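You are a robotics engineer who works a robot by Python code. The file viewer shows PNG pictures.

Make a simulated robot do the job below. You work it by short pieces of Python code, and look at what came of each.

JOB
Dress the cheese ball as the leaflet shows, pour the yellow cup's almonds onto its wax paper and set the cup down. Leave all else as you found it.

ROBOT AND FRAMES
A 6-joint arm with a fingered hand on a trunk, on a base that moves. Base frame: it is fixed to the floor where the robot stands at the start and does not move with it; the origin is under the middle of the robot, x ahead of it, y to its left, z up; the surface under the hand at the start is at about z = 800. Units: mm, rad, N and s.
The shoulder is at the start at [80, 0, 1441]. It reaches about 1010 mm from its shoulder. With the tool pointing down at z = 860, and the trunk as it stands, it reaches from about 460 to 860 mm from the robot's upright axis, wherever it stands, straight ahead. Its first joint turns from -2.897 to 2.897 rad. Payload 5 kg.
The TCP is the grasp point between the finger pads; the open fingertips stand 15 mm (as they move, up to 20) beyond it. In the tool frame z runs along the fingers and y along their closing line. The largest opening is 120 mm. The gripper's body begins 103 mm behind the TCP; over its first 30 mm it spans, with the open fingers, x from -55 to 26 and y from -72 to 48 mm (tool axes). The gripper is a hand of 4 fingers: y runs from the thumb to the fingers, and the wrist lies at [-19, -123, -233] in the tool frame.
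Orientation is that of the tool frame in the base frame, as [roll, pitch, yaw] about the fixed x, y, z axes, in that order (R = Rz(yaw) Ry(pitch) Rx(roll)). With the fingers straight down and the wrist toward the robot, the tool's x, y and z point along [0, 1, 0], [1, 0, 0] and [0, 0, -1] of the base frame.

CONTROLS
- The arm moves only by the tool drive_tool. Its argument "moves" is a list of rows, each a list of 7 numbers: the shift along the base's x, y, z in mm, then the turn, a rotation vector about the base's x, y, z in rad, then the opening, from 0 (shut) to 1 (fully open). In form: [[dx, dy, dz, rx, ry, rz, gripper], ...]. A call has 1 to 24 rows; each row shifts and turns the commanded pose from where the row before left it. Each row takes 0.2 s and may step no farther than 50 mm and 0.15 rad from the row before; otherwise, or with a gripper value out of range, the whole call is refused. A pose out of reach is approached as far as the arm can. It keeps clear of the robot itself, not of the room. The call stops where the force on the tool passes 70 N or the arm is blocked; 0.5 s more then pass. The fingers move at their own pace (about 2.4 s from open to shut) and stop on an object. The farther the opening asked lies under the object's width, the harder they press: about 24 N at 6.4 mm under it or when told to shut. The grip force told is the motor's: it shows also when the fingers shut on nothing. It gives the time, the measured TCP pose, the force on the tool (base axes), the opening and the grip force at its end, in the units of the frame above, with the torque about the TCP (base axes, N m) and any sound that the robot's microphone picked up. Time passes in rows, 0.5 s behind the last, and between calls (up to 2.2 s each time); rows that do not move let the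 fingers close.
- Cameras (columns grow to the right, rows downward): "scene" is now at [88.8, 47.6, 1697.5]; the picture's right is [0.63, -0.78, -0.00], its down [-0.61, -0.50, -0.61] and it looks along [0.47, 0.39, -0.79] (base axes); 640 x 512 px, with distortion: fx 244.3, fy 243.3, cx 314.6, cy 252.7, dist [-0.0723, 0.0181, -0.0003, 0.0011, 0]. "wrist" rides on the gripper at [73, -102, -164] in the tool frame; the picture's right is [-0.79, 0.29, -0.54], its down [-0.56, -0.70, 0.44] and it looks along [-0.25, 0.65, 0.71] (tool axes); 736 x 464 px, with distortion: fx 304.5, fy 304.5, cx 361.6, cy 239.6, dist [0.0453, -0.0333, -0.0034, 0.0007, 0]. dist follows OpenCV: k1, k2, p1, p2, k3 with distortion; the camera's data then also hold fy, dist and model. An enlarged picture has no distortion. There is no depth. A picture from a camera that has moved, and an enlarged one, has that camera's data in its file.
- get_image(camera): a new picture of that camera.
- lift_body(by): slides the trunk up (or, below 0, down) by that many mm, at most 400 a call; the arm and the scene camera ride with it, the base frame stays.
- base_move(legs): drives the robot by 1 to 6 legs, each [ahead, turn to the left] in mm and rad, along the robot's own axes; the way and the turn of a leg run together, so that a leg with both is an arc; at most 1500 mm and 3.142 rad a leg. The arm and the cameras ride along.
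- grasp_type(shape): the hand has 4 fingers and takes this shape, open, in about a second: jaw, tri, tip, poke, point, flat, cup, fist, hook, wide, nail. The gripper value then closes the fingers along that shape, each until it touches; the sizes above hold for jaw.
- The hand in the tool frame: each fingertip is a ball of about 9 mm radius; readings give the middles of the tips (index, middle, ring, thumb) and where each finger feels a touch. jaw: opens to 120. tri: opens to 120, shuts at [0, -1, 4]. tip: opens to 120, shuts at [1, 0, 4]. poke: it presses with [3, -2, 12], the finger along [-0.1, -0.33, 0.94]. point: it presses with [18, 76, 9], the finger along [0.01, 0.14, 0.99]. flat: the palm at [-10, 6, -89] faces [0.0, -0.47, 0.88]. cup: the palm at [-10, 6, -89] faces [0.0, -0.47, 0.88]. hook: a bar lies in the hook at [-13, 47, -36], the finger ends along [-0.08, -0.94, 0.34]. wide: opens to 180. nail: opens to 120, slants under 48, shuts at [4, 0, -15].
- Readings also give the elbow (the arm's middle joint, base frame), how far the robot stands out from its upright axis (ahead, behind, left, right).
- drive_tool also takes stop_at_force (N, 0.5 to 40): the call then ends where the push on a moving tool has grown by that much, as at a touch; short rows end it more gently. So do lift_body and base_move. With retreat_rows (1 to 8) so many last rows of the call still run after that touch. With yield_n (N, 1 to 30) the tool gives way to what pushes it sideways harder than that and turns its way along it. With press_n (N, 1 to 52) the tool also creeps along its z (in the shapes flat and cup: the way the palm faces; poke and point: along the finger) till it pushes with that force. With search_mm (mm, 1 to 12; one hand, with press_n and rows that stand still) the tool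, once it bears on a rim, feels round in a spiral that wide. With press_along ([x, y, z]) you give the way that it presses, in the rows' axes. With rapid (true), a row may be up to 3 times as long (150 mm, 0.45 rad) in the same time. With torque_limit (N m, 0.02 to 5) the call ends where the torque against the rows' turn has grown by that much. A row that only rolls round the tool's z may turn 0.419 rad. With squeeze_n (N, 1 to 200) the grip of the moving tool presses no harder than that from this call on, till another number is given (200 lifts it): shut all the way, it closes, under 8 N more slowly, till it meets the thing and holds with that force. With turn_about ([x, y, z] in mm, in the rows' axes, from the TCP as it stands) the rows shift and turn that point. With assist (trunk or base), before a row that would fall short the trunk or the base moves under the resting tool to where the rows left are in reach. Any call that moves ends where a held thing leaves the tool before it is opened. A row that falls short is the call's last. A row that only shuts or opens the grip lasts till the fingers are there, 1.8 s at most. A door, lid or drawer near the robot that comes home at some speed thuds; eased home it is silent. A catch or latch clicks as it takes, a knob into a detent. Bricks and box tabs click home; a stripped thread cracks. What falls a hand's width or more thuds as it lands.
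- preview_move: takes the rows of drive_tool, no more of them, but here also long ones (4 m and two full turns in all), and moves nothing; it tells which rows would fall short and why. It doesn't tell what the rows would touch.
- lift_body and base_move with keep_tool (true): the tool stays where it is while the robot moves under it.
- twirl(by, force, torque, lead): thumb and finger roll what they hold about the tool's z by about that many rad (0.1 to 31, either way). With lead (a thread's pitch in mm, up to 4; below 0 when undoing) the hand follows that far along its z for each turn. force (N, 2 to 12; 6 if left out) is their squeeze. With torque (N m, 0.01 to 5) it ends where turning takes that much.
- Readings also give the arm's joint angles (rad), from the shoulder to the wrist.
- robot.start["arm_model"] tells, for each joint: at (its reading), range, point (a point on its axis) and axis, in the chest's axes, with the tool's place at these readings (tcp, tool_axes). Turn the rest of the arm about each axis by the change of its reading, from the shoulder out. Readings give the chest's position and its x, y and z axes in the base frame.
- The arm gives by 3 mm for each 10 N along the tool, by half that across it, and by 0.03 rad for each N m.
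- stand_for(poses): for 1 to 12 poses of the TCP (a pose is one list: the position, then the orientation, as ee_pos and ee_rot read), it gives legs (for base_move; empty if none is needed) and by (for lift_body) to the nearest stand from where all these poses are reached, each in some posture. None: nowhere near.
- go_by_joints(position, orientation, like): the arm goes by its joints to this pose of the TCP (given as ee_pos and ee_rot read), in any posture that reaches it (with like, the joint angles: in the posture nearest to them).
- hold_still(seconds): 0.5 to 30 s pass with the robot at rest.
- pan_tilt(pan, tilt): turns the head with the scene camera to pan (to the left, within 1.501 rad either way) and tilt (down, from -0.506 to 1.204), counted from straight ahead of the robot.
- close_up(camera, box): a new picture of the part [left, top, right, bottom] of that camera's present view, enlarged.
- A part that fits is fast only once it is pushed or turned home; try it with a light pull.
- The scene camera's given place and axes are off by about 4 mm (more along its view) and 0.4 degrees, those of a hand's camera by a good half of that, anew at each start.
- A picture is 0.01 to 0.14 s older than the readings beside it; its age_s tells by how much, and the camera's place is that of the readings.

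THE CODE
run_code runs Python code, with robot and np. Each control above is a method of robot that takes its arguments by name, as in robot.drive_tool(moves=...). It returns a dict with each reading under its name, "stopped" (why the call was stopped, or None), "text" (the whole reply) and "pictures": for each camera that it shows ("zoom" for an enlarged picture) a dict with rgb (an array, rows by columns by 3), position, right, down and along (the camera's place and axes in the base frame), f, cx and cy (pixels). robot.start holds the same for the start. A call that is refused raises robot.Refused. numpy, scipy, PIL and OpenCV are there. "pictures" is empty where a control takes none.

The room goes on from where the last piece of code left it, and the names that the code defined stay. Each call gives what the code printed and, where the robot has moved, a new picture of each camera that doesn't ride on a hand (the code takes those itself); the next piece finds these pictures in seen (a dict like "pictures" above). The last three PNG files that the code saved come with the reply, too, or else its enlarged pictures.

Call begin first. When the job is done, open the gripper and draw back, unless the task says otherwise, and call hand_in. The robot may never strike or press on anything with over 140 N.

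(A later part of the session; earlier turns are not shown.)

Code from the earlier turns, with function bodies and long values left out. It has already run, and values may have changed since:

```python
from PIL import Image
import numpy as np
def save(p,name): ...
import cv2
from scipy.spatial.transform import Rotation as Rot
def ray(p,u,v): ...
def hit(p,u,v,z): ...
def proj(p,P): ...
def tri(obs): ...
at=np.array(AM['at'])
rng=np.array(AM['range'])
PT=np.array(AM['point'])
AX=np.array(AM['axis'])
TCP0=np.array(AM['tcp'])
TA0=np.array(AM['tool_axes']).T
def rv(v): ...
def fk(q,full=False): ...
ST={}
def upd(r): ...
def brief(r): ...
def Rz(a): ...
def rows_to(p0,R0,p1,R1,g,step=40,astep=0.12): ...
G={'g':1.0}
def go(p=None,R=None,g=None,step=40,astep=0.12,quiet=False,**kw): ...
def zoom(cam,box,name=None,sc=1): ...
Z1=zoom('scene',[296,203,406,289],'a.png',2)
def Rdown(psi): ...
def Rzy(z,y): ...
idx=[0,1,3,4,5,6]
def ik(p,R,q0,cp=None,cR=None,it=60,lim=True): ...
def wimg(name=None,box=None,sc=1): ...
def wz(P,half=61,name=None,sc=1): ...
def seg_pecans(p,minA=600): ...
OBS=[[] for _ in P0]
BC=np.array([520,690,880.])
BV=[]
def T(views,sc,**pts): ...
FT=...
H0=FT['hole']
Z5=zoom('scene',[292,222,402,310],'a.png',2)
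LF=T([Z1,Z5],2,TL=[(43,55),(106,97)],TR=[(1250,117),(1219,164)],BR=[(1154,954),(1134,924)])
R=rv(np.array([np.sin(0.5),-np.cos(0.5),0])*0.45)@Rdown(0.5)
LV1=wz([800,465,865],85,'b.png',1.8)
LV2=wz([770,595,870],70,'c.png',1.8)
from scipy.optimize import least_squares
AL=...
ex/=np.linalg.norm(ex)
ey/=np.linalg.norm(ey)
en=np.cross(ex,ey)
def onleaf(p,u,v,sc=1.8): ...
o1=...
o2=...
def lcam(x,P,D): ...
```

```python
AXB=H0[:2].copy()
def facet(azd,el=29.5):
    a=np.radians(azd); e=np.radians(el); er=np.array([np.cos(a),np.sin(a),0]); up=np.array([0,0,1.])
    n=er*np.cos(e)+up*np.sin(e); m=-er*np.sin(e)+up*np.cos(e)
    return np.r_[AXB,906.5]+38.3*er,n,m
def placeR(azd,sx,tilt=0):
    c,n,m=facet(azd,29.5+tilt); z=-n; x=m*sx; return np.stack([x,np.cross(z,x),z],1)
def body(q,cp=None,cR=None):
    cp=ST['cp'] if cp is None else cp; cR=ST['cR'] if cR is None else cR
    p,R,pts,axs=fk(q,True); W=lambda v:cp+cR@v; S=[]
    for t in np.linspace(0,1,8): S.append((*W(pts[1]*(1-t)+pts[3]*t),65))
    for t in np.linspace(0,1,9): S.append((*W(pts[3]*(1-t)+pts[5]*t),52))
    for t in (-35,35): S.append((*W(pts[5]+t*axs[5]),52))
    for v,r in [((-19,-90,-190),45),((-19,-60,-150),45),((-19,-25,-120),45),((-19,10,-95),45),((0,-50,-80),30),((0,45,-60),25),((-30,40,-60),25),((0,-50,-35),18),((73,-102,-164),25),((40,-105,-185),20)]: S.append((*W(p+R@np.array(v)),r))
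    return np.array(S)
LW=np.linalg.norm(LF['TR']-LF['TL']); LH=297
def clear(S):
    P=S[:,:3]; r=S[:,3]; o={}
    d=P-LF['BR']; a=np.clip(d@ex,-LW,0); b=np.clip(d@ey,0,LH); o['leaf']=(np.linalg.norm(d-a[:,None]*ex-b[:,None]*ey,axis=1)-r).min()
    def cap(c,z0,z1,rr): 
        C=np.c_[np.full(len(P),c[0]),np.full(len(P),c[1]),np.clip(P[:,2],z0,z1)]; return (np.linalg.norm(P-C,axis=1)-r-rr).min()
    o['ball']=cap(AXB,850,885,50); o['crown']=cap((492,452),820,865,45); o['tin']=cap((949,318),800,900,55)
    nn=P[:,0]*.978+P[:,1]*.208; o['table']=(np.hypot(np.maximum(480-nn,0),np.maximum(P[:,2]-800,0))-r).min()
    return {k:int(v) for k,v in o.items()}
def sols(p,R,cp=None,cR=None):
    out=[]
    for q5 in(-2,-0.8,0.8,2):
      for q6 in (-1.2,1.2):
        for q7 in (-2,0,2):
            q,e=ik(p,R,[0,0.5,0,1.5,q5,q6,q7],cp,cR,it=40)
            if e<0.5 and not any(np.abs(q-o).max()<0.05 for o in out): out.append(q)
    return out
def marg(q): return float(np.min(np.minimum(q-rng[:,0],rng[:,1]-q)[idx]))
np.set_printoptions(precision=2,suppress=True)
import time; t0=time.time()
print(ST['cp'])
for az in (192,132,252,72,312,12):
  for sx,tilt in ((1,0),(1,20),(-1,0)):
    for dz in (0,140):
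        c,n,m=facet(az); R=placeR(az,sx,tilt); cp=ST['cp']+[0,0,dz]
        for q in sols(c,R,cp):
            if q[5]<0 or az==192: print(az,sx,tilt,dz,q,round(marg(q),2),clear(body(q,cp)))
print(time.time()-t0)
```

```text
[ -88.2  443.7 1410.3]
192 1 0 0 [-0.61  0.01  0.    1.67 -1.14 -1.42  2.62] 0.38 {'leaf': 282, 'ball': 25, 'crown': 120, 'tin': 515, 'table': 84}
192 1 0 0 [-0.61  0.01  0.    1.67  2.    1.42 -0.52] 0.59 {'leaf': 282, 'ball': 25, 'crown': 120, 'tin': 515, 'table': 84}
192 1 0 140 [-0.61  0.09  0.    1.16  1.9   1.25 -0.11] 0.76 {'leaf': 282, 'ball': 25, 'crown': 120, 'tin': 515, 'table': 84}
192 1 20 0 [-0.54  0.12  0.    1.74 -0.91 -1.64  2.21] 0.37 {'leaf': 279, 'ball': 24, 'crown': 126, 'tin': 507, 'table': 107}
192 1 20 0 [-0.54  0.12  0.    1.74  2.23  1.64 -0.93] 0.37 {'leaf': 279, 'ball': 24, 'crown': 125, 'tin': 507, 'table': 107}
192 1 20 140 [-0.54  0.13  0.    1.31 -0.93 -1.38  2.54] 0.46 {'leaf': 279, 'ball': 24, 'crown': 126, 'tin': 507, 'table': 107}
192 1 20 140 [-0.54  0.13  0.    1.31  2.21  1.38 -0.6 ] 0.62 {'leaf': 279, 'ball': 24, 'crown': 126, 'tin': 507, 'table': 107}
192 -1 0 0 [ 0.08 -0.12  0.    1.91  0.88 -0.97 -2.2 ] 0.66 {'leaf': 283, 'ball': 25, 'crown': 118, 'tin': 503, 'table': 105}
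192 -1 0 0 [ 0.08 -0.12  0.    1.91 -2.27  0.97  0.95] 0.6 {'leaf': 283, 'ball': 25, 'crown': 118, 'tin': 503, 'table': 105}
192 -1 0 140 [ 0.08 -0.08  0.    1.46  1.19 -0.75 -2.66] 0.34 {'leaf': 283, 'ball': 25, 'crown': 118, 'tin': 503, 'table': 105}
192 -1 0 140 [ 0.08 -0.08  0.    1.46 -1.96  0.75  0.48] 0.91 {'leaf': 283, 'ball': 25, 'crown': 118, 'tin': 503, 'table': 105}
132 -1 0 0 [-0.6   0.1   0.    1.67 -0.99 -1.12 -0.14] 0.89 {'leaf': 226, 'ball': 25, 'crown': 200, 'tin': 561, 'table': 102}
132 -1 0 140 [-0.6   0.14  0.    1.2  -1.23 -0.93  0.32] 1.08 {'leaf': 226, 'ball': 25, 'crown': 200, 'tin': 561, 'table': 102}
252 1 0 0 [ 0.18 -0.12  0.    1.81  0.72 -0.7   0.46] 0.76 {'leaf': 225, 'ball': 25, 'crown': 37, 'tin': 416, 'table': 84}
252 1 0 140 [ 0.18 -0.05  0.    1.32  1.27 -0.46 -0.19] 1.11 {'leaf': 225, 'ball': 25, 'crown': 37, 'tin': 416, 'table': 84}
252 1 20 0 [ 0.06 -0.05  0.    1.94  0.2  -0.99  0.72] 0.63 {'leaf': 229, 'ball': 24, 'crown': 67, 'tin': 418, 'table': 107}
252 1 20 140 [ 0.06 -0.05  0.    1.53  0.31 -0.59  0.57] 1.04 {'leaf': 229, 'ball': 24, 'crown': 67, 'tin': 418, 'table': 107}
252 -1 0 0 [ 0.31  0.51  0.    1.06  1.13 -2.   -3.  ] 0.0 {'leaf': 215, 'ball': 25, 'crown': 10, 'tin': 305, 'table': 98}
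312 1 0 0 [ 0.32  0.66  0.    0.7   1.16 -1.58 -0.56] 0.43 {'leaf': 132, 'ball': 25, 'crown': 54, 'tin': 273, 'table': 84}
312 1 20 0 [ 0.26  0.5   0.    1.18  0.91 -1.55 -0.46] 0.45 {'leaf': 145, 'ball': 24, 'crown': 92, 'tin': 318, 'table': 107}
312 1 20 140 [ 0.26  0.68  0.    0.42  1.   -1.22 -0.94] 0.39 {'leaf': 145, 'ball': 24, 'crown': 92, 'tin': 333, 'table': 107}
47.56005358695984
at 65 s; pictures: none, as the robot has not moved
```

```python
SH=PT[1]; L1=np.linalg.norm(PT[3]-PT[1]); L2=np.linalg.norm(PT[5]-PT[3]); WT=TA0.T@(PT[5]-TCP0)
AXn=AX/np.maximum(np.linalg.norm(AX,axis=1,keepdims=True),1e-9)
a_u=np.arctan2(np.hypot(*(PT[3]-PT[1])[:2]),-(PT[3]-PT[1])[2]); a_f=np.arctan2(np.hypot(*(PT[5]-PT[3])[:2]),-(PT[5]-PT[3])[2])
def rod(a,t):
    K=np.array([[0,-a[2],a[1]],[a[2],0,-a[0]],[-a[1],a[0],0]]); return np.eye(3)+np.sin(t)*K+(1-np.cos(t))*K@K
def sang(a,b,ax):
    a=a-ax*(a@ax); b=b-ax*(b@ax); return np.arctan2(np.cross(a,b)@ax,a@b)
wrap=lambda a:(a+np.pi)%(2*np.pi)-np.pi
def aik(p,R,cp=None,cR=None):
    cp=ST['cp'] if cp is None else cp; cR=ST['cR'] if cR is None else cR
    Rc=cR.T@R; w=cR.T@(np.array(p,float)+R@WT-cp)-SH; D=np.linalg.norm(w)
    if D>=L1+L2: return []
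    q=at.copy(); q[0]=at[0]-(np.arctan2(w[1],w[0])-np.arctan2((PT[5]-SH)[1],(PT[5]-SH)[0]))
    el=np.arccos(np.clip((D*D-L1*L1-L2*L2)/(2*L1*L2),-1,1)); au=np.arctan2(np.hypot(w[0],w[1]),-w[2])-np.arctan2(L2*np.sin(el),L1+L2*np.cos(el))
    q[1]=at[1]+au-a_u; q[3]=at[3]+el-(a_f-a_u)
    R3=rod(AXn[0],q[0]-at[0])@rod(AXn[1],q[1]-at[1])@rod(AXn[3],q[3]-at[3])
    M=R3.T@Rc@TA0.T; t=M@AXn[6]; ang=np.arccos(np.clip(t@AXn[4],-1,1)); out=[]
    for s in(-1,):
        qq=q.copy(); qq[5]=s*ang; R6=rod(AXn[5],qq[5]-at[5]); d5=sang(R6@AXn[6],t,AXn[4]); qq[4]=wrap(at[4]+d5)
        N=(rod(AXn[4],d5)@R6).T@M; qq[6]=wrap(at[6]+sang(AXn[5],N@AXn[5],AXn[6])); out.append(qq)
    return out
print(aik(ST['p'],ST['R']),ST['q'])
nv=np.array([.978,.208,0]); tv=np.array([-.208,.978,0])
def stand(n_,t_,hd,z): return n_*nv+t_*tv+[0,0,z],Rz(hd)
for az,sx,tilt in [(72,-1,0),(12,-1,0),(12,1,0),(12,1,20),(132,1,0),(72,1,0),(72,1,20)]:
    c,n,m=facet(az); R=placeR(az,sx,tilt); res=[]
    for n_ in (0,60,120):
      for t_ in range(150,1200,75):
        for z in (1250,1350,1450,1540):
            cp,cR=stand(n_,t_,0.21,z)
            for q in aik(c,R,cp,cR):
                mg=marg(q)
                if mg>0.08:
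                    cl=clear(body(q,cp,cR))
                    if min(cl.values())>0: res.append((round(min(mg,q[3]-0.3),2),n_,t_,z,q,cl))
    res.sort(key=lambda r:-r[0]); print(az,sx,tilt,len(res))
    for r_ in res[:4]: print('   ',r_)
```

```text
[array([ 0.54,  0.34,  0.  ,  1.67,  0.75, -1.19, -0.76])] [ 0.53  0.34  0.    1.67  0.74 -1.19 -0.76]
72 -1 0 86
    (1.0, 120, 1125, 1350, array([ 0.58,  0.44,  0.  ,  1.37, -0.89, -1.01, -0.27]), {'leaf': 145, 'ball': 25, 'crown': 249, 'tin': 488, 'table': 98})
    (np.float64(0.93), 120, 1050, 1450, array([ 0.46,  0.33,  0.  ,  1.23, -1.08, -0.98,  0.04]), {'leaf': 145, 'ball': 25, 'crown': 249, 'tin': 488, 'table': 98})
    (0.89, 120, 975, 1450, array([ 0.32,  0.26,  0.  ,  1.35, -1.1 , -1.12,  0.08]), {'leaf': 145, 'ball': 25, 'crown': 249, 'tin': 488, 'table': 98})
    (0.88, 60, 1050, 1350, array([ 0.41,  0.48,  0.  ,  1.29, -1.  , -1.12, -0.14]), {'leaf': 145, 'ball': 25, 'crown': 249, 'tin': 488, 'table': 98})
12 -1 0 0
12 1 0 0
12 1 20 2
    (0.18, 120, 225, 1350, array([-0.32,  0.94,  0.  ,  0.54,  0.86, -1.82, -0.93]), {'leaf': 64, 'ball': 24, 'crown': 164, 'tin': 255, 'table': 107})
    (0.15, 120, 150, 1250, array([-0.42,  1.04,  0.  ,  0.62,  0.92, -1.86, -0.72]), {'leaf': 58, 'ball': 24, 'crown': 109, 'tin': 256, 'table': 107})
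132 1 0 40
    (0.58, 60, 1125, 1250, array([ 0.53,  0.52,  0.  ,  1.43, -1.07, -1.43,  2.33]), {'leaf': 212, 'ball': 25, 'crown': 216, 'tin': 558, 'table': 84})
    (0.58, 120, 1125, 1250, array([ 0.59,  0.39,  0.  ,  1.63, -1.03, -1.42,  2.23]), {'leaf': 212, 'ball': 25, 'crown': 216, 'tin': 558, 'table': 77})
    (0.55, 0, 1125, 1250, array([ 0.48,  0.66,  0.  ,  1.18, -1.1 , -1.42,  2.45]), {'leaf': 212, 'ball': 25, 'crown': 216, 'tin': 558, 'table': 84})
    (0.53, 120, 1125, 1350, array([ 0.59,  0.34,  0.  ,  1.41, -1.08, -1.29,  2.48]), {'leaf': 212, 'ball': 25, 'crown': 216, 'tin': 558, 'table': 84})
72 1 0 0
72 1 20 0
at 65 s; pictures: none, as the robot has not moved
```

```python
def placeRL(azd):
    c,n,m=facet(azd); return Rzy(-n,-m)
def search(c,R,ns=(60,120,160),ts=range(250,1000,75),k=3):
    res=[]
    for n_ in ns:
      for t_ in ts:
        for z in (1250,1300,1350,1400,1450,1500,1540):
            cp,cR=stand(n_,t_,0.21,z)
            for q in aik(c,R,cp,cR):
                mg=marg(q)
                if mg>0.05:
                    cl=clear(body(q,cp,cR))
                    if min(cl.values())>0: res.append((round(float(min(mg,q[3]-0.3)),2),n_,t_,z,q,cl))
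    res.sort(key=lambda r:-r[0]); print(len(res))
    for n_ in ns:
        for r_ in [r for r in res if r[1]==n_][:1]: print('   ',r_)
for az in (12,72,312):
    print('len',az); search(facet(az)[0],placeRL(az))
for tilt in (30,40):
    for sx in(1,-1):
        print('tilt',tilt,sx); search(facet(12)[0],placeR(12,sx,tilt))
print('72 width'); search(facet(72)[0],placeR(72,-1,0),ts=[450,550,650])
```

```text
len 12
30
    (0.14, 60, 625, 1400, array([ 0.12,  0.98,  0.  ,  0.48, -0.05, -1.86, -0.12]), {'leaf': 94, 'ball': 25, 'crown': 197, 'tin': 379, 'table': 71})
    (0.22, 120, 625, 1500, array([ 0.13,  0.75,  0.  ,  0.63, -0.05, -1.79, -0.13]), {'leaf': 94, 'ball': 25, 'crown': 197, 'tin': 379, 'table': 71})
    (0.29, 160, 700, 1540, array([ 0.26,  0.69,  0.  ,  0.62, -0.1 , -1.71, -0.26]), {'leaf': 94, 'ball': 25, 'crown': 197, 'tin': 382, 'table': 71})
len 72
69
    (0.42, 60, 925, 1450, array([ 0.34,  0.78,  0.  ,  0.72, -0.4 , -1.58, -1.38]), {'leaf': 131, 'ball': 25, 'crown': 231, 'tin': 511, 'table': 71})
    (0.45, 120, 925, 1540, array([ 0.37,  0.63,  0.  ,  0.75, -0.41, -1.45, -1.35]), {'leaf': 131, 'ball': 25, 'crown': 231, 'tin': 511, 'table': 71})
    (0.47, 160, 925, 1540, array([ 0.4 ,  0.48,  0.  ,  1.  , -0.41, -1.54, -1.42]), {'leaf': 131, 'ball': 25, 'crown': 231, 'tin': 511, 'table': 71})
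len 312
56
    (0.43, 60, 325, 1540, array([-0.12,  0.58,  0.  ,  0.83,  0.38, -1.58,  1.14]), {'leaf': 153, 'ball': 25, 'crown': 84, 'tin': 320, 'table': 71})
    (0.39, 120, 250, 1540, array([-0.27,  0.43,  0.  ,  1.09,  0.4 , -1.62,  1.32]), {'leaf': 153, 'ball': 25, 'crown': 84, 'tin': 316, 'table': 71})
    (0.34, 160, 250, 1540, array([-0.29,  0.31,  0.  ,  1.26,  0.4 , -1.67,  1.36]), {'leaf': 153, 'ball': 25, 'crown': 84, 'tin': 315, 'table': 71})
tilt 30 1
28
    (0.16, 60, 250, 1300, array([-0.27,  1.01,  0.  ,  0.63,  0.8 , -1.85, -0.98]), {'leaf': 102, 'ball': 23, 'crown': 150, 'tin': 278, 'table': 118})
    (0.28, 120, 250, 1450, array([-0.29,  0.81,  0.  ,  0.58,  0.77, -1.65, -1.13]), {'leaf': 107, 'ball': 23, 'crown': 162, 'tin': 279, 'table': 118})
    (0.37, 160, 250, 1500, array([-0.31,  0.68,  0.  ,  0.67,  0.77, -1.62, -1.15]), {'leaf': 107, 'ball': 23, 'crown': 162, 'tin': 279, 'table': 118})
tilt 30 -1
37
    (0.23, 60, 925, 1350, array([ 0.36,  0.93,  0.  ,  0.7 , -0.81, -1.78,  0.92]), {'leaf': 96, 'ball': 23, 'crown': 170, 'tin': 413, 'table': 118})
    (0.31, 120, 925, 1450, array([ 0.39,  0.72,  0.  ,  0.82, -0.8 , -1.69,  0.96]), {'leaf': 96, 'ball': 23, 'crown': 170, 'tin': 413, 'table': 118})
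    (0.37, 160, 925, 1500, array([ 0.41,  0.6 ,  0.  ,  0.88, -0.8 , -1.64,  0.99]), {'leaf': 96, 'ball': 23, 'crown': 170, 'tin': 413, 'table': 118})
tilt 40 1
52
    (0.35, 60, 250, 1400, array([-0.28,  0.86,  0.  ,  0.69,  0.72, -1.66, -1.14]), {'leaf': 144, 'ball': 21, 'crown': 160, 'tin': 303, 'table': 121})
    (0.45, 120, 250, 1500, array([-0.31,  0.68,  0.  ,  0.75,  0.72, -1.54, -1.21]), {'leaf': 146, 'ball': 21, 'crown': 160, 'tin': 304, 'table': 121})
    (0.5, 160, 250, 1540, array([-0.33,  0.56,  0.  ,  0.83,  0.72, -1.51, -1.21]), {'leaf': 146, 'ball': 21, 'crown': 160, 'tin': 304, 'table': 121})
tilt 40 -1
57
    (0.4, 60, 925, 1450, array([ 0.38,  0.8 ,  0.  ,  0.7 , -0.72, -1.56,  1.1 ]), {'leaf': 125, 'ball': 21, 'crown': 165, 'tin': 419, 'table': 121})
    (0.46, 120, 925, 1500, array([ 0.41,  0.6 ,  0.  ,  0.93, -0.73, -1.55,  1.06]), {'leaf': 125, 'ball': 21, 'crown': 165, 'tin': 419, 'table': 121})
    (0.51, 160, 925, 1540, array([ 0.44,  0.5 ,  0.  ,  0.98, -0.73, -1.5 ,  1.07]), {'leaf': 125, 'ball': 21, 'crown': 165, 'tin': 419, 'table': 121})
72 width
36
    (0.41, 60, 650, 1500, array([-0.32,  0.49,  0.  ,  0.84, -1.15, -1.59,  0.61]), {'leaf': 145, 'ball': 25, 'crown': 249, 'tin': 488, 'table': 98})
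    (0.39, 120, 650, 1540, array([-0.36,  0.34,  0.  ,  0.95, -1.13, -1.61,  0.65]), {'leaf': 145, 'ball': 25, 'crown': 249, 'tin': 488, 'table': 98})
    (0.34, 160, 650, 1540, array([-0.39,  0.23,  0.  ,  1.12, -1.13, -1.66,  0.62]), {'leaf': 145, 'ball': 25, 'crown': 249, 'tin': 488, 'table': 98})
at 65 s; pictures: none, as the robot has not moved
```

```python
PEC=[tri(o)[0] for o in OBS]; PSI=np.radians([4,17,27,124,1,9])
def check(way,p0=None,R0=None,cp=None,cR=None,verbose=True):
    p0=ST['p'] if p0 is None else p0; R0=ST['R'] if R0 is None else R0; ok=True
    for p1,R1 in way:
        p1=np.array(p1,float); w=Rot.from_matrix(R1@R0.T).as_rotvec(); mg=9; cl={}; ql=None; jump=0
        for t in np.linspace(0,1,16):
            s=aik(p0+t*(p1-p0),rv(w*t)@R0,cp,cR)
            if not s: mg=-9; continue
            q=s[0]; mg=min(mg,marg(q)); c=clear(body(q,cp,cR)); cl={k:min(v,cl.get(k,999)) for k,v in c.items()}
            if ql is not None: jump=max(jump,np.abs(q-ql).max())
            ql=q
        if verbose: print('  seg',p1,'marg',round(mg,2),'jump',round(jump,2),cl,ql)
        if mg<0.02 or jump>0.8 or min(cl.values())<5: ok=False
        p0,R0=p1,R1
    return ok
MID=np.array([4,0,0.])
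def fine(p,R,n=2,tol=0.5):
    for i in range(n):
        if np.linalg.norm(ST['p']-p)<tol and np.linalg.norm(Rot.from_matrix(R@ST['R'].T).as_rotvec())<0.006: break
        go(p,R,quiet=True)
R=Rdown(PSI[3]-np.pi); p=PEC[3]-R@MID; p[2]=830
way=[([660,380,960],Rdown(0)),(p+[0,0,70],R),(p,R)]
if check(way):
    for pp,RR in way: go(pp,RR,g=0.24,quiet=True)
    fine(p,R); brief(ST['r']); print(ST['r']['fingertips'],p)
    z=wz(ST['p']+ST['R']@[4,0,0],75,'a.png',1.5)
    print(proj(z,PEC[3])*1.5, proj(z,[ST['p']+ST['R']@np.array(t) for t in ST['r']['fingertips']])*1.5)
```

```text
seg [660. 380. 960.] marg 0.61 jump 0.05 {'leaf': 159, 'ball': 240, 'crown': 110, 'tin': 198, 'table': 176} [ 0.43  0.52  0.    1.51  0.11 -1.4  -0.17]
  seg [689.33 337.03 900.  ] marg 0.61 jump 0.08 {'leaf': 148, 'ball': 234, 'crown': 121, 'tin': 162, 'table': 116} [ 0.3   0.64  0.    1.12 -0.51 -1.36  0.93]
  seg [689.33 337.03 830.  ] marg 0.65 jump 0.02 {'leaf': 122, 'ball': 188, 'crown': 112, 'tin': 155, 'table': 46} [ 0.3   0.65  0.    0.9  -0.54 -1.18  1.04]
t 70.4 stop None pos [691.2, 336.6, 831.1] rot [3.14, 0.003, 0.588] F [0.0, 0.9, -0.2] open 29.7 gf 0.1 q [0.293, 0.653, 0.0, 0.894, -0.552, -1.182, 1.049]
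    joints allow a turn about the tool's z of: [0.349, -1.745]
[[3.3, 23.8, -14.9], [-11.2, -3.7, -55.9], [-33.2, -8.3, -66.1], [3.2, -25.2, -17.1]] [689.33 337.03 830.  ]
[[461.22 422.96]] [[ 722.84   86.29]
 [1108.03  262.72]
 [1430.62  430.24]
 [ 576.95  557.51]]
at 70 s; pictures: scene, a.png
```

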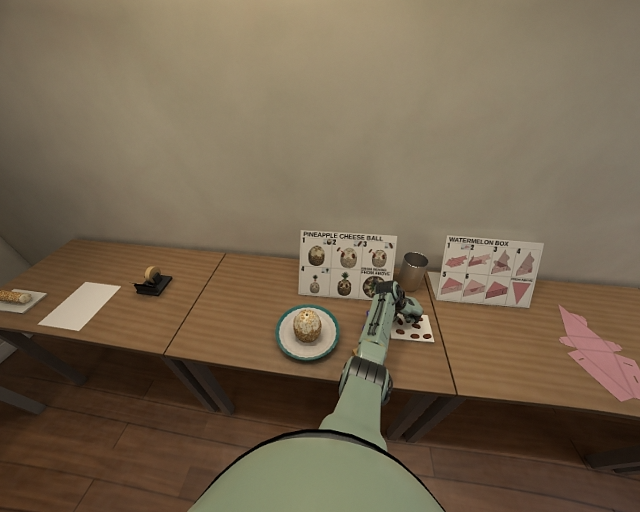

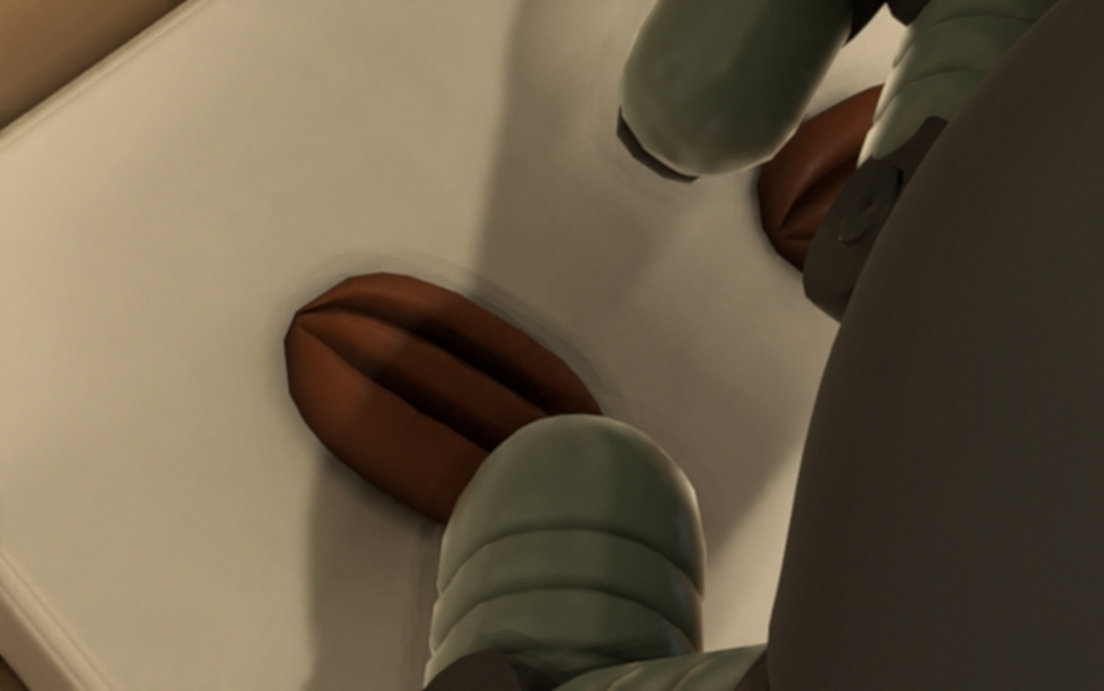

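```python
def mv(d,w=(0,0,0),n=1,tail=0,**kw):
    rows=[list(map(float,np.r_[np.array(d,float)/n,np.array(w,float)/n,G['g']]))]*n+[[0,0,0,0,0,0,G['g']]]*tail
    return upd(robot.drive_tool(moves=rows,**kw))
pr=ST['p'].copy(); acc=np.zeros(3)
for d in [(0,0,0),(0,0,0),(-2,0,0),(0,0,0),(0,0,5),(0,0,-5),(0,5,0),(0,-5,0),(5,0,0),(-5,0,0),(0,0,0),(1,0,0),(-1,0,0)]:
    r=mv(d); acc+=d; pf=ST['cp']+ST['cR']@fk(ST['q'])[0]; print(d,ST['p']-pr-acc,r['ee_rot'],pf-pr-acc,r['ft_force'])
```

```text
(0, 0, 0) [-0.3 -0.1  0.1] [3.14, 0.003, 0.588] [-0.09  0.19  0.11] [-0.1, 0.2, -0.6]
(0, 0, 0) [-0.2  0.   0. ] [3.14, 0.003, 0.588] [-1.1   0.39 -1.35] [-0.1, -0.5, 0.0]
(-2, 0, 0) [-1.2  0.4 -0.8] [3.14, 0.003, 0.588] [-1.67  0.68 -1.79] [-0.3, 0.4, 0.8]
(0, 0, 0) [-0.9  0.2 -0.8] [3.14, 0.003, 0.588] [-0.42  0.58 -0.48] [-0.5, -0.9, -0.1]
(0, 0, 5) [-1.9  0.1  0.3] [3.14, 0.003, 0.588] [-1.11  0.53  0.01] [0.2, 0.5, -0.6]
(0, 0, -5) [-1.   0.7 -0.8] [3.14, 0.003, 0.588] [-1.45 -0.95 -0.58] [-0.3, 0.5, 0.0]
(0, 5, 0) [-3.5  0.2 -0.1] [3.14, 0.003, 0.588] [-1.15 -0.03 -1.23] [-0.4, -0.2, -0.2]
(0, -5, 0) [-2.6 -0.5 -1.3] [3.14, 0.003, 0.588] [-1.42 -1.02 -0.24] [0.1, 0.8, 0.3]
(5, 0, 0) [-2.3 -0.3  0.1] [3.14, 0.003, 0.588] [-1.96  0.3  -2.46] [-0.5, -0.2, 0.0]
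(-5, 0, 0) [-2.4  0.5  0.4] [3.14, 0.003, 0.588] [-2.33  1.5  -0.47] [0.2, 0.0, 0.4]
(0, 0, 0) [-2.  -0.2 -0.2] [3.14, 0.003, 0.588] [-2.53  1.53 -1.34] [0.0, 0.0, -0.7]
(1, 0, 0) [-1.1 -0.6 -0.2] [3.14, 0.003, 0.588] [-2.31  0.26 -1.44] [-0.5, -0.6, -0.3]
(-1, 0, 0) [-0.6 -1.1  0.1] [3.14, 0.003, 0.588] [-2.81  0.15 -2.22] [0.0, -0.6, -1.1]
at 77 s; pictures: scene
```

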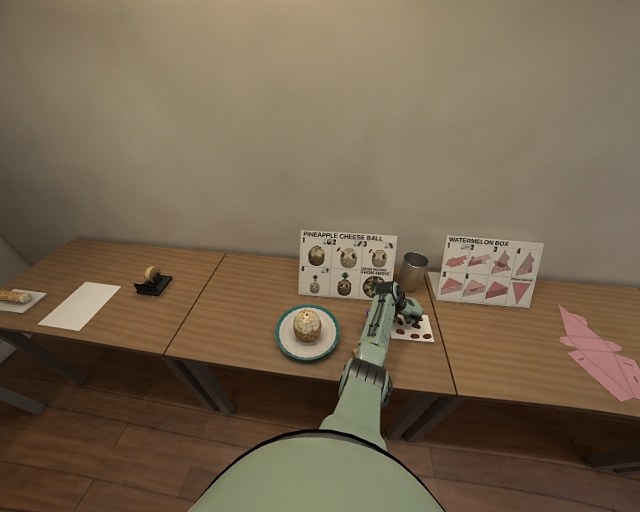

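```python
tgt=p.copy(); tgt[2]=809
d=tgt-ST['p']; d[0]+=1.0
r=mv(d,n=3,stop_at_force=4); brief(r)
z=wz(ST['p']+ST['R']@[4,0,-8],61,'a.png',1.3)
r=robot.drive_tool(moves=[[0,0,0,0,0,0,G['g']]]*6,press_n=3); brief(r); print(r['fingertips'], tgt)
z=wz(ST['p']+ST['R']@[4,0,-8],61,'b.png',1.3)
```

```text
t 78.0 stop None pos [687.8, 337.2, 808.9] rot [3.14, 0.004, 0.588] F [0.0, -0.7, -1.0] open 29.7 gf 0.1 q [0.293, 0.667, 0.0, 0.801, -0.571, -1.115, 1.093]
    joints allow a turn about the tool's z of: [0.349, -1.571]
t 79.4 stop None pos [689.4, 336.9, 806.6] rot [3.137, -0.001, 0.587] F [0.9, 0.2, 4.3] open 30.0 gf 0.1 q [0.293, 0.668, 0.0, 0.785, -0.576, -1.103, 1.105]
    mean force: [0.01, -0.25, 1.48]
    touch: [[8.6, 17.9, -6.1], -, -, -]
    joints allow a turn about the tool's z of: [0.349, -1.571]
[[3.3, 23.8, -14.9], [-11.2, -3.7, -55.9], [-33.2, -8.3, -66.1], [3.2, -25.2, -17.1]] [689.33 337.03 809.  ]
at 79 s; pictures: scene, a.png, b.png
```

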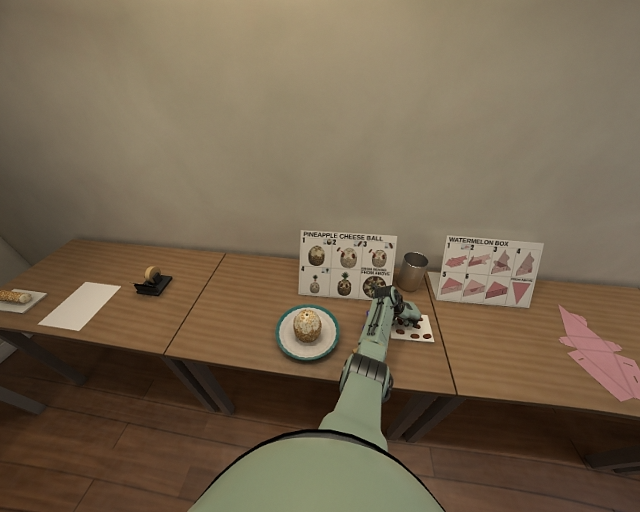

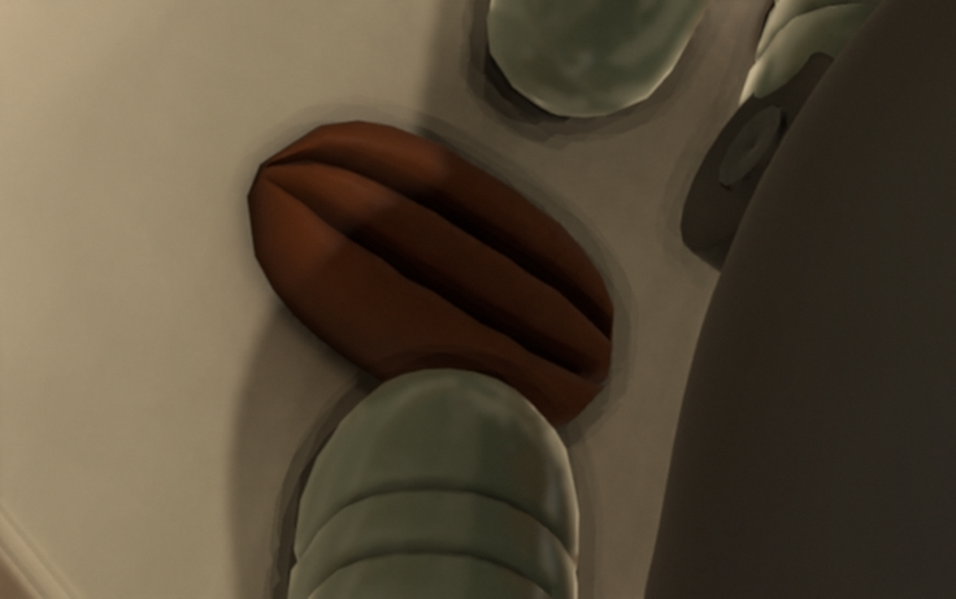

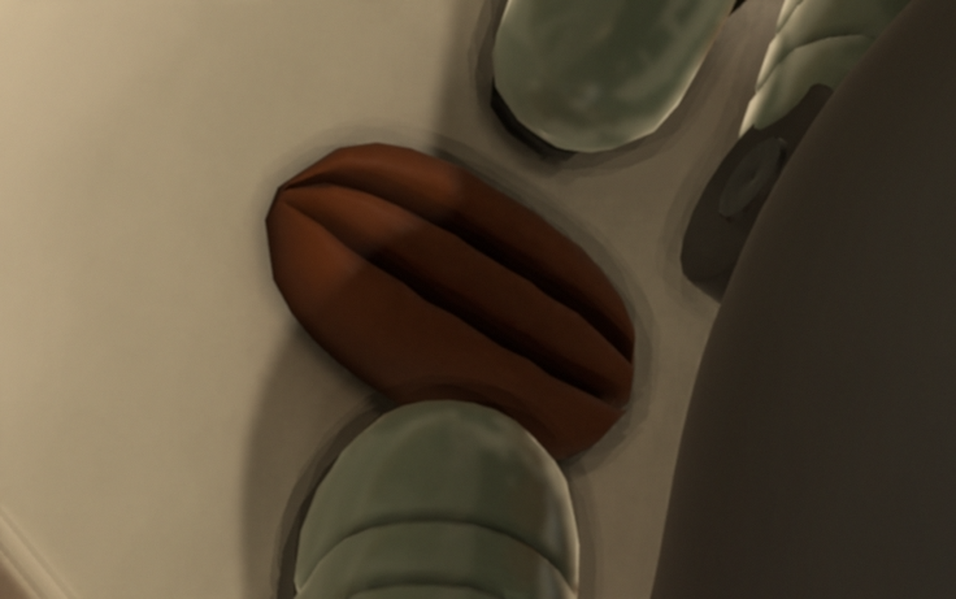

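```python
G['g']=0.0
r=robot.drive_tool(moves=[[0,0,0,0,0,0,0]]*5,press_n=3,squeeze_n=5); brief(r); print(r['fingertips'])
z=wz(ST['p']+ST['R']@[4,0,-8],61,'a.png',1.3)
r=mv([0,0,32],n=4); brief(r); print(r['fingertips'])
z=wz(ST['p']+ST['R']@[4,0,-8],61,'b.png',1.3)
```

```text
t 81.3 stop None pos [689.4, 337.3, 804.8] rot [3.14, 0.002, 0.589] F [1.3, -0.3, 3.2] open 14.6 gf 4.7 q [0.293, 0.668, 0.0, 0.787, -0.574, -1.105, 1.101]
    mean force: [0.41, -0.48, 2.62]
    touch: [[3.5, 8.5, -8.0], -, -, [-0.1, -11.2, -8.8]]
    joints allow a turn about the tool's z of: [0.349, -1.571]
[[5.3, 13.8, -15.1], [-11.1, -4.2, -65.6], [-33.1, -6.3, -73.6], [3.2, -19.1, -16.9]]
t 82.6 stop None pos [688.4, 337.2, 835.4] rot [3.14, 0.002, 0.589] F [0.5, -0.2, -0.6] open 13.9 gf 5.1 q [0.291, 0.642, 0.0, 0.925, -0.548, -1.201, 1.037]
    touch: [[0.2, 7.8, -7.7], -, -, [-0.1, -11.5, -9.2]]
    joints allow a turn about the tool's z of: [0.349, -1.745]
[[5.3, 13.8, -15.1], [-11.8, -2.8, -67.4], [-33.0, -7.1, -75.8], [3.2, -19.1, -16.9]]
at 83 s; pictures: scene, a.png, b.png
```

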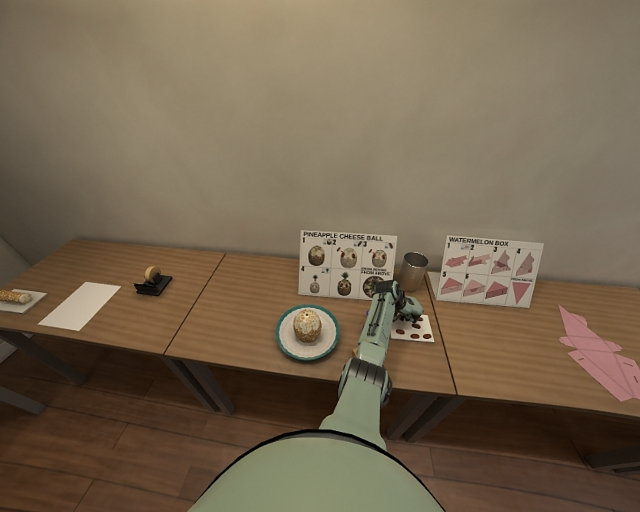

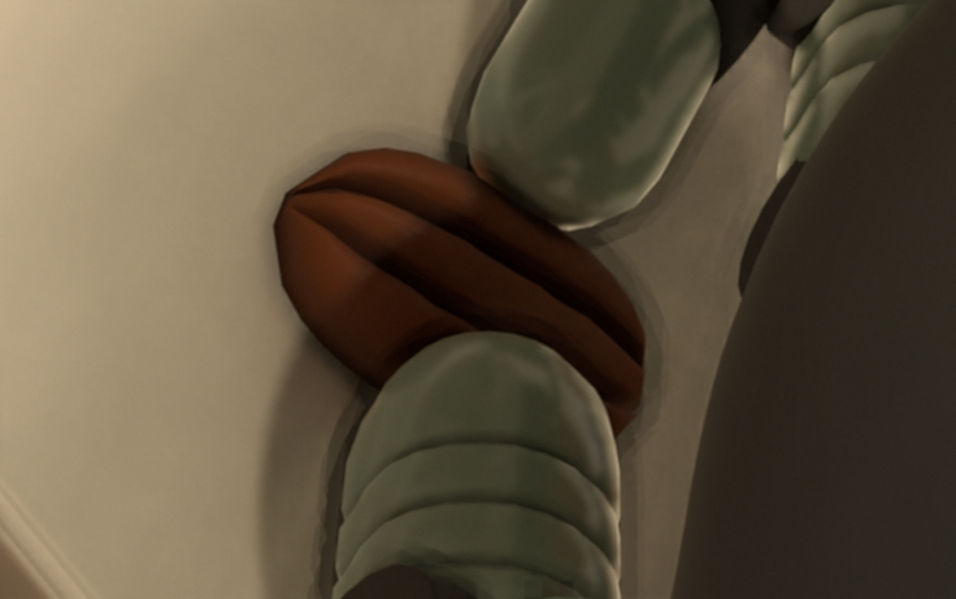

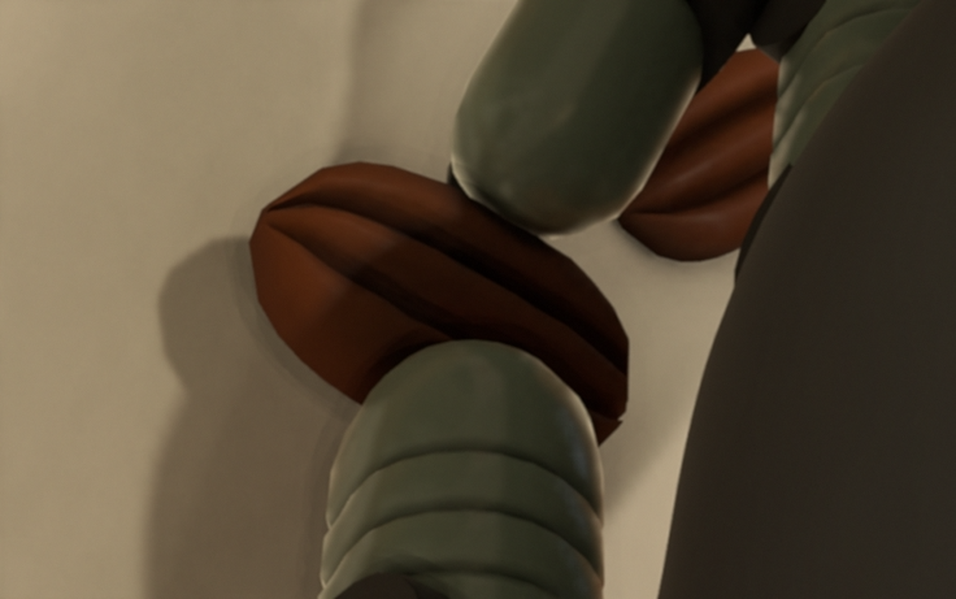

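```python
HP=np.array([3.8,-1.0,-9.5])
def seat(az):
    c,n,m=facet(az); return c+n*2.4
az=132; c,n,m=facet(az); R=placeR(az,-1); pT=seat(az)-R@HP
Rmid=Rdown(-0.3)
way=[(ST['p']+[0,0,90],ST['R']),([600,520,1020],Rmid),([500,720,1020],placeR(az,-1,35)),(pT+70*n,R),(pT+20*n,R)]
print(check(way))
def run(way,**kw):
    for pp,RR in way:
        r=go(pp,RR,quiet=True,**kw)
        if r['stopped'] or 'out of reach' in r['text']: return False
    return True
def overlay(z,pts,name,sc=1.4):
    im=cv2.resize(z['rgb'],None,fx=sc,fy=sc,interpolation=cv2.INTER_CUBIC)
    for k,X in pts.items():
        u,v=(proj(z,X)[0]+.5)*sc-.5
        if abs(u)<5000 and abs(v)<5000:
            cv2.drawMarker(im,(int(u),int(v)),(0,0,255),cv2.MARKER_CROSS,9,1); cv2.putText(im,str(k),(int(u)+5,int(v)-5),0,0.45,(0,0,255),1)
    Image.fromarray(im).save(name)
if check(way,verbose=False):
    run(way,step=30,astep=0.1); brief(ST['r'])
    z=wz(ST['p']+ST['R']@[4,0,10],90); overlay(z,{**FT,**AL,'seat':c},'a.png'); PV=[z]
    zoom('scene',np.r_[proj(seen['scene'],BC)[0]-[50,45],proj(seen['scene'],BC)[0]+[50,35]],'b.png',1.5)
```

```text
seg [688.4 337.2 925.4] marg 0.58 jump 0.02 {'leaf': 125, 'ball': 191, 'crown': 114, 'tin': 156, 'table': 52} [ 0.29  0.65  0.    1.18 -0.51 -1.42  0.9 ]
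  seg [ 600.  520. 1020.] marg 0.32 jump 0.07 {'leaf': 163, 'ball': 161, 'crown': 118, 'tin': 171, 'table': 142} [ 0.09  0.45  0.    1.84 -0.27 -1.68  0.34]
  seg [ 500.  720. 1020.] marg 0.32 jump 0.05 {'leaf': 216, 'ball': 105, 'crown': 152, 'tin': 320, 'table': 232} [-0.34  0.31  0.    2.02 -0.25 -1.59 -0.41]
  seg [456.05 752.39 940.78] marg 0.41 jump 0.05 {'leaf': 268, 'ball': 81, 'crown': 246, 'tin': 546, 'table': 139} [-0.72  0.13  0.    1.73 -1.02 -1.27 -0.15]
  seg [485.17 720.05 916.16] marg 0.74 jump 0.01 {'leaf': 235, 'ball': 36, 'crown': 210, 'tin': 571, 'table': 112} [-0.62  0.11  0.    1.69 -0.99 -1.15 -0.15]
True
t 91.2 stop None pos [486.0, 720.6, 915.2] rot [-3.14, 1.055, 2.304] F [0.5, -0.4, 0.3] open 12.6 gf 4.5 q [-0.62, 0.11, 0.0, 1.677, -1.0, -1.147, -0.136]
    touch: [[0.6, 6.5, -8.1], -, -, [-0.3, -12.1, -6.8]]
    joints allow a turn about the tool's z of: [1.745, -2.618]
at 91 s; pictures: scene, a.png, b.png
```

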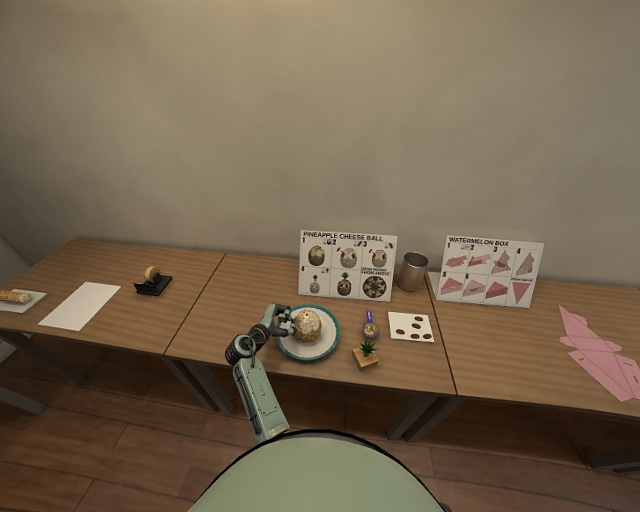

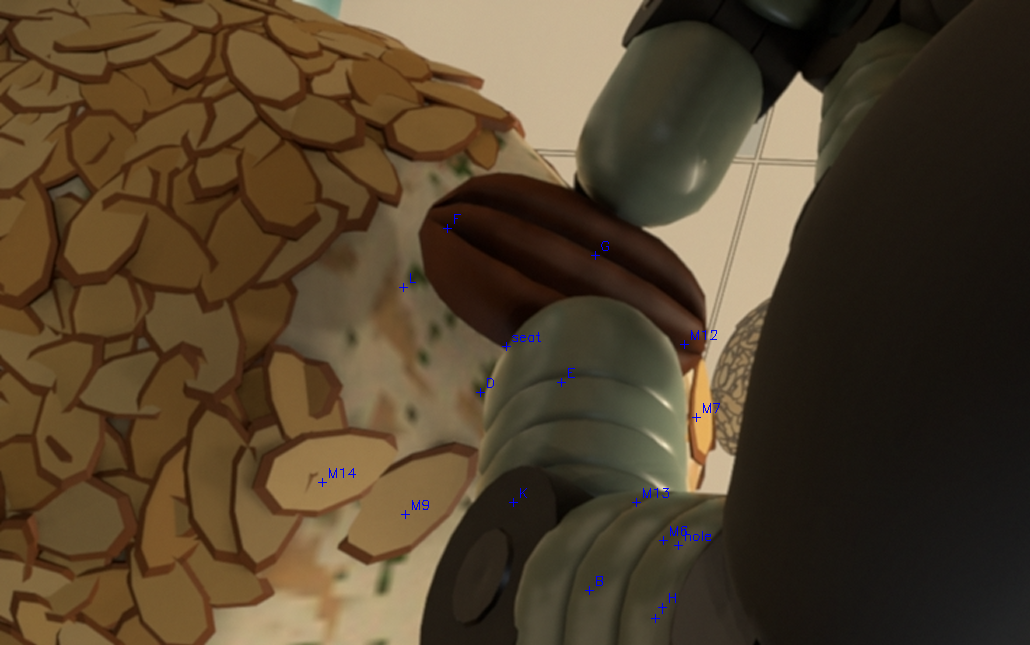

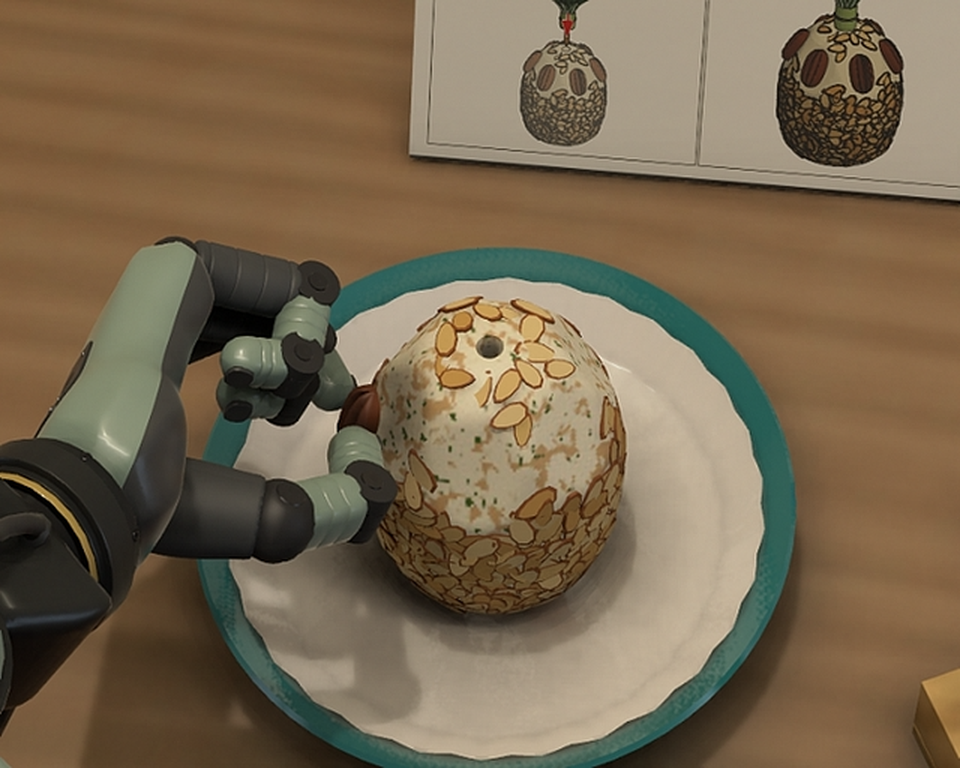

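```python
def szoom(name,P=None,h=45,sc=1.5):
    s=robot.get_image(camera='scene')['pictures']['scene']; uv=proj(s,BC if P is None else P)[0]
    return zoom('scene',np.r_[uv-[h*1.25,h],uv+[h*1.25,h]],name,sc)
def rep(r):
    upd(r); d=R.T@(ST['p']-pT)
    print('t',r['clock'],'stop',r['stopped'],'tool-off',d,'Ftool',R.T@np.array(r['ft_force']),'open',r['opening'],'gf',r['grip_force'])
    for l in r['text'].split('\n'):
        if not any(l.startswith(k) for k in ['clock','ee_pos','ee_rot','ft_force','moment','opening','grip_force','shape','fingertips','joint angles','elbow','trunk travel','robot x','stands out','chest','head pan','joints allow']): print('   ',l)
r=go(pT+6*n,R,step=4,quiet=True,stop_at_force=2.5); rep(r)
r=robot.drive_tool(moves=[[0,0,0,0,0,0,0]]*12,press_n=2); rep(r)
r=robot.hold_still(seconds=1); rep(r)
z=wz(ST['p']+ST['R']@[4,0,0],90); overlay(z,{**FT,**AL,'seat':c},'a.png'); szoom('b.png',h=30);
```

```text
t 92.3 stop None tool-off [ 0.2  -1.03 -4.79] Ftool [-0.22 -0.53 -0.83] open 12.6 gf 4.9
    touch: [[0.2, 6.9, -7.9], -, -, [-0.5, -12.5, -6.7]]
t 94.9 stop None tool-off [ 1.38 -0.22 -3.44] Ftool [ 0.47  0.74 -2.05] open 11.5 gf 4.9
    mean force: [-0.49, 1.04, 1.22]
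    touch: [[0.4, 6.9, -7.1], -, -, [-0.2, -12.7, -6.8]]
t 95.9 stop None tool-off [ 0.71 -1.24 -2.86] Ftool [ 0.18 -1.24 -0.72] open 11.2 gf 5.2
    mean force: [-0.71, 0.74, 0.68]
    touch: [[0.3, 6.0, -6.2], -, -, [-0.3, -12.5, -6.9]]
at 96 s; pictures: scene, a.png, b.png
```

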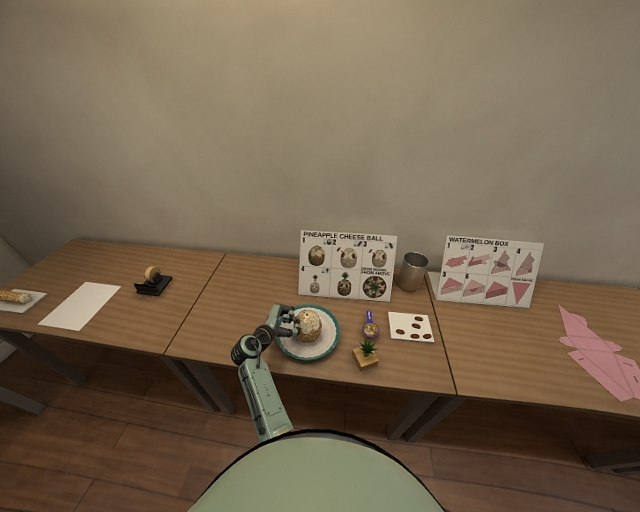

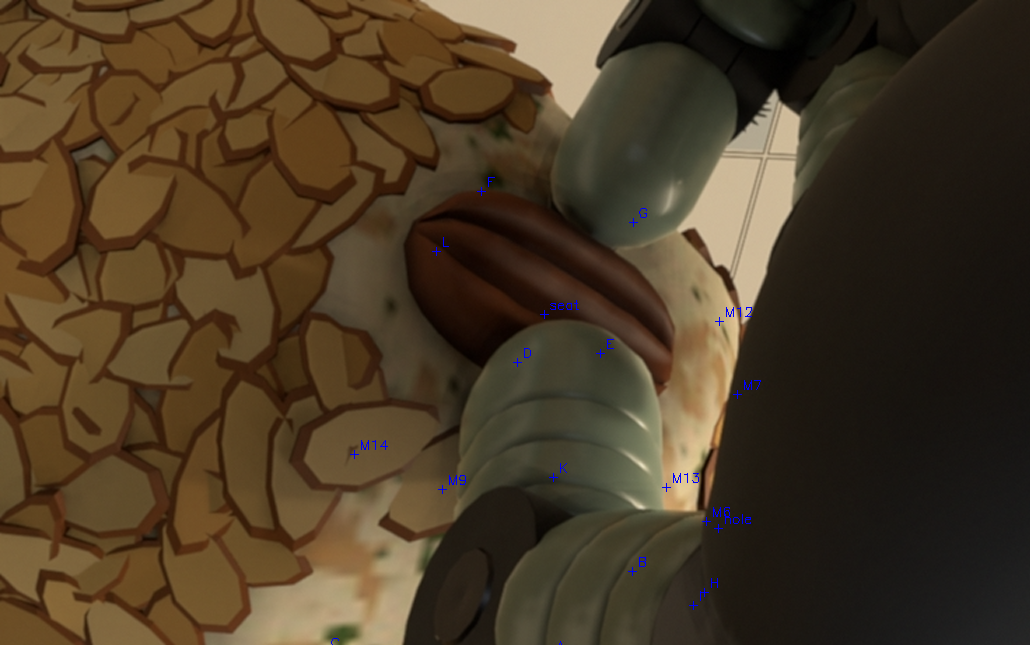

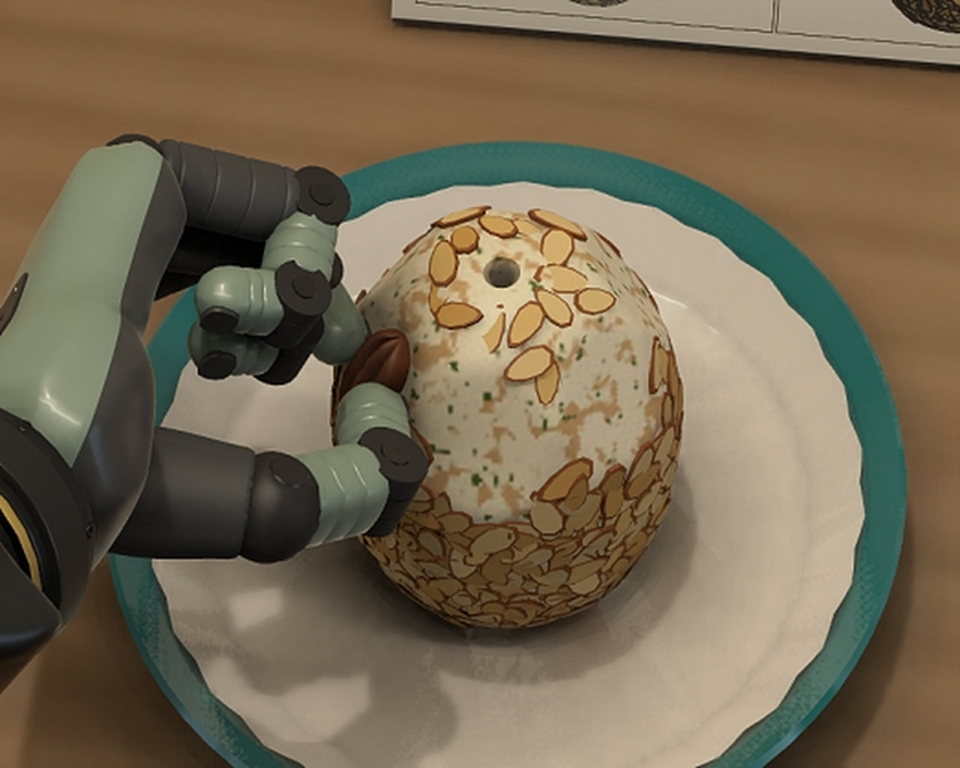

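```python
uv=proj(seen['scene'],BC)[0]; BOX=np.r_[uv-[45,36],uv+[45,36]]
def track(a,b,P,h=22):
    u,v=proj(a,P)[0].astype(int); A=cv2.cvtColor(a['rgb'],cv2.COLOR_RGB2GRAY)[v-h:v+h,u-h:u+h]; B=cv2.cvtColor(b['rgb'],cv2.COLOR_RGB2GRAY)
    m=cv2.matchTemplate(B,A,cv2.TM_CCOEFF_NORMED); _,mx,_,l=cv2.minMaxLoc(m)
    return (l[0]+h-u,l[1]+h-v,round(mx,2))
REF=zoom('scene',BOX)
r=robot.drive_tool(moves=[[0,0,0,0,0,0,0]]*10,press_n=4); rep(r)
b=zoom('scene',BOX,'b.png',1.5); print(track(REF,b,H0,40))
r=robot.hold_still(seconds=1); rep(r); print(r['fingertips'])
z=wz(ST['p']+ST['R']@[4,0,0],90); overlay(z,{**FT,**AL,'seat':c},'a.png')
```

```text
t 98.1 stop None tool-off [ 0.73  0.76 -2.49] Ftool [-2.03 -1.85 -2.91] open 11.3 gf 5.6
    mean force: [-2.41, 0.8, 2.53]
    touch: [[-0.4, 7.7, -7.2], -, -, [-0.1, -12.1, -5.8]]
(np.int64(1), np.int64(-1), 0.99)
t 99.1 stop None tool-off [ 0.73  0.76 -2.49] Ftool [-1.   -1.23 -4.32] open 11.3 gf 5.0
    mean force: [-2.95, 1.18, 2.59]
    touch: [[0.1, 6.8, -7.3], -, -, [0.1, -11.7, -7.0]]
[[5.3, 11.8, -14.9], [-11.8, -2.8, -67.4], [-33.0, -7.1, -75.8], [3.1, -19.4, -15.6]]
at 99 s; pictures: scene, b.png, a.png
```

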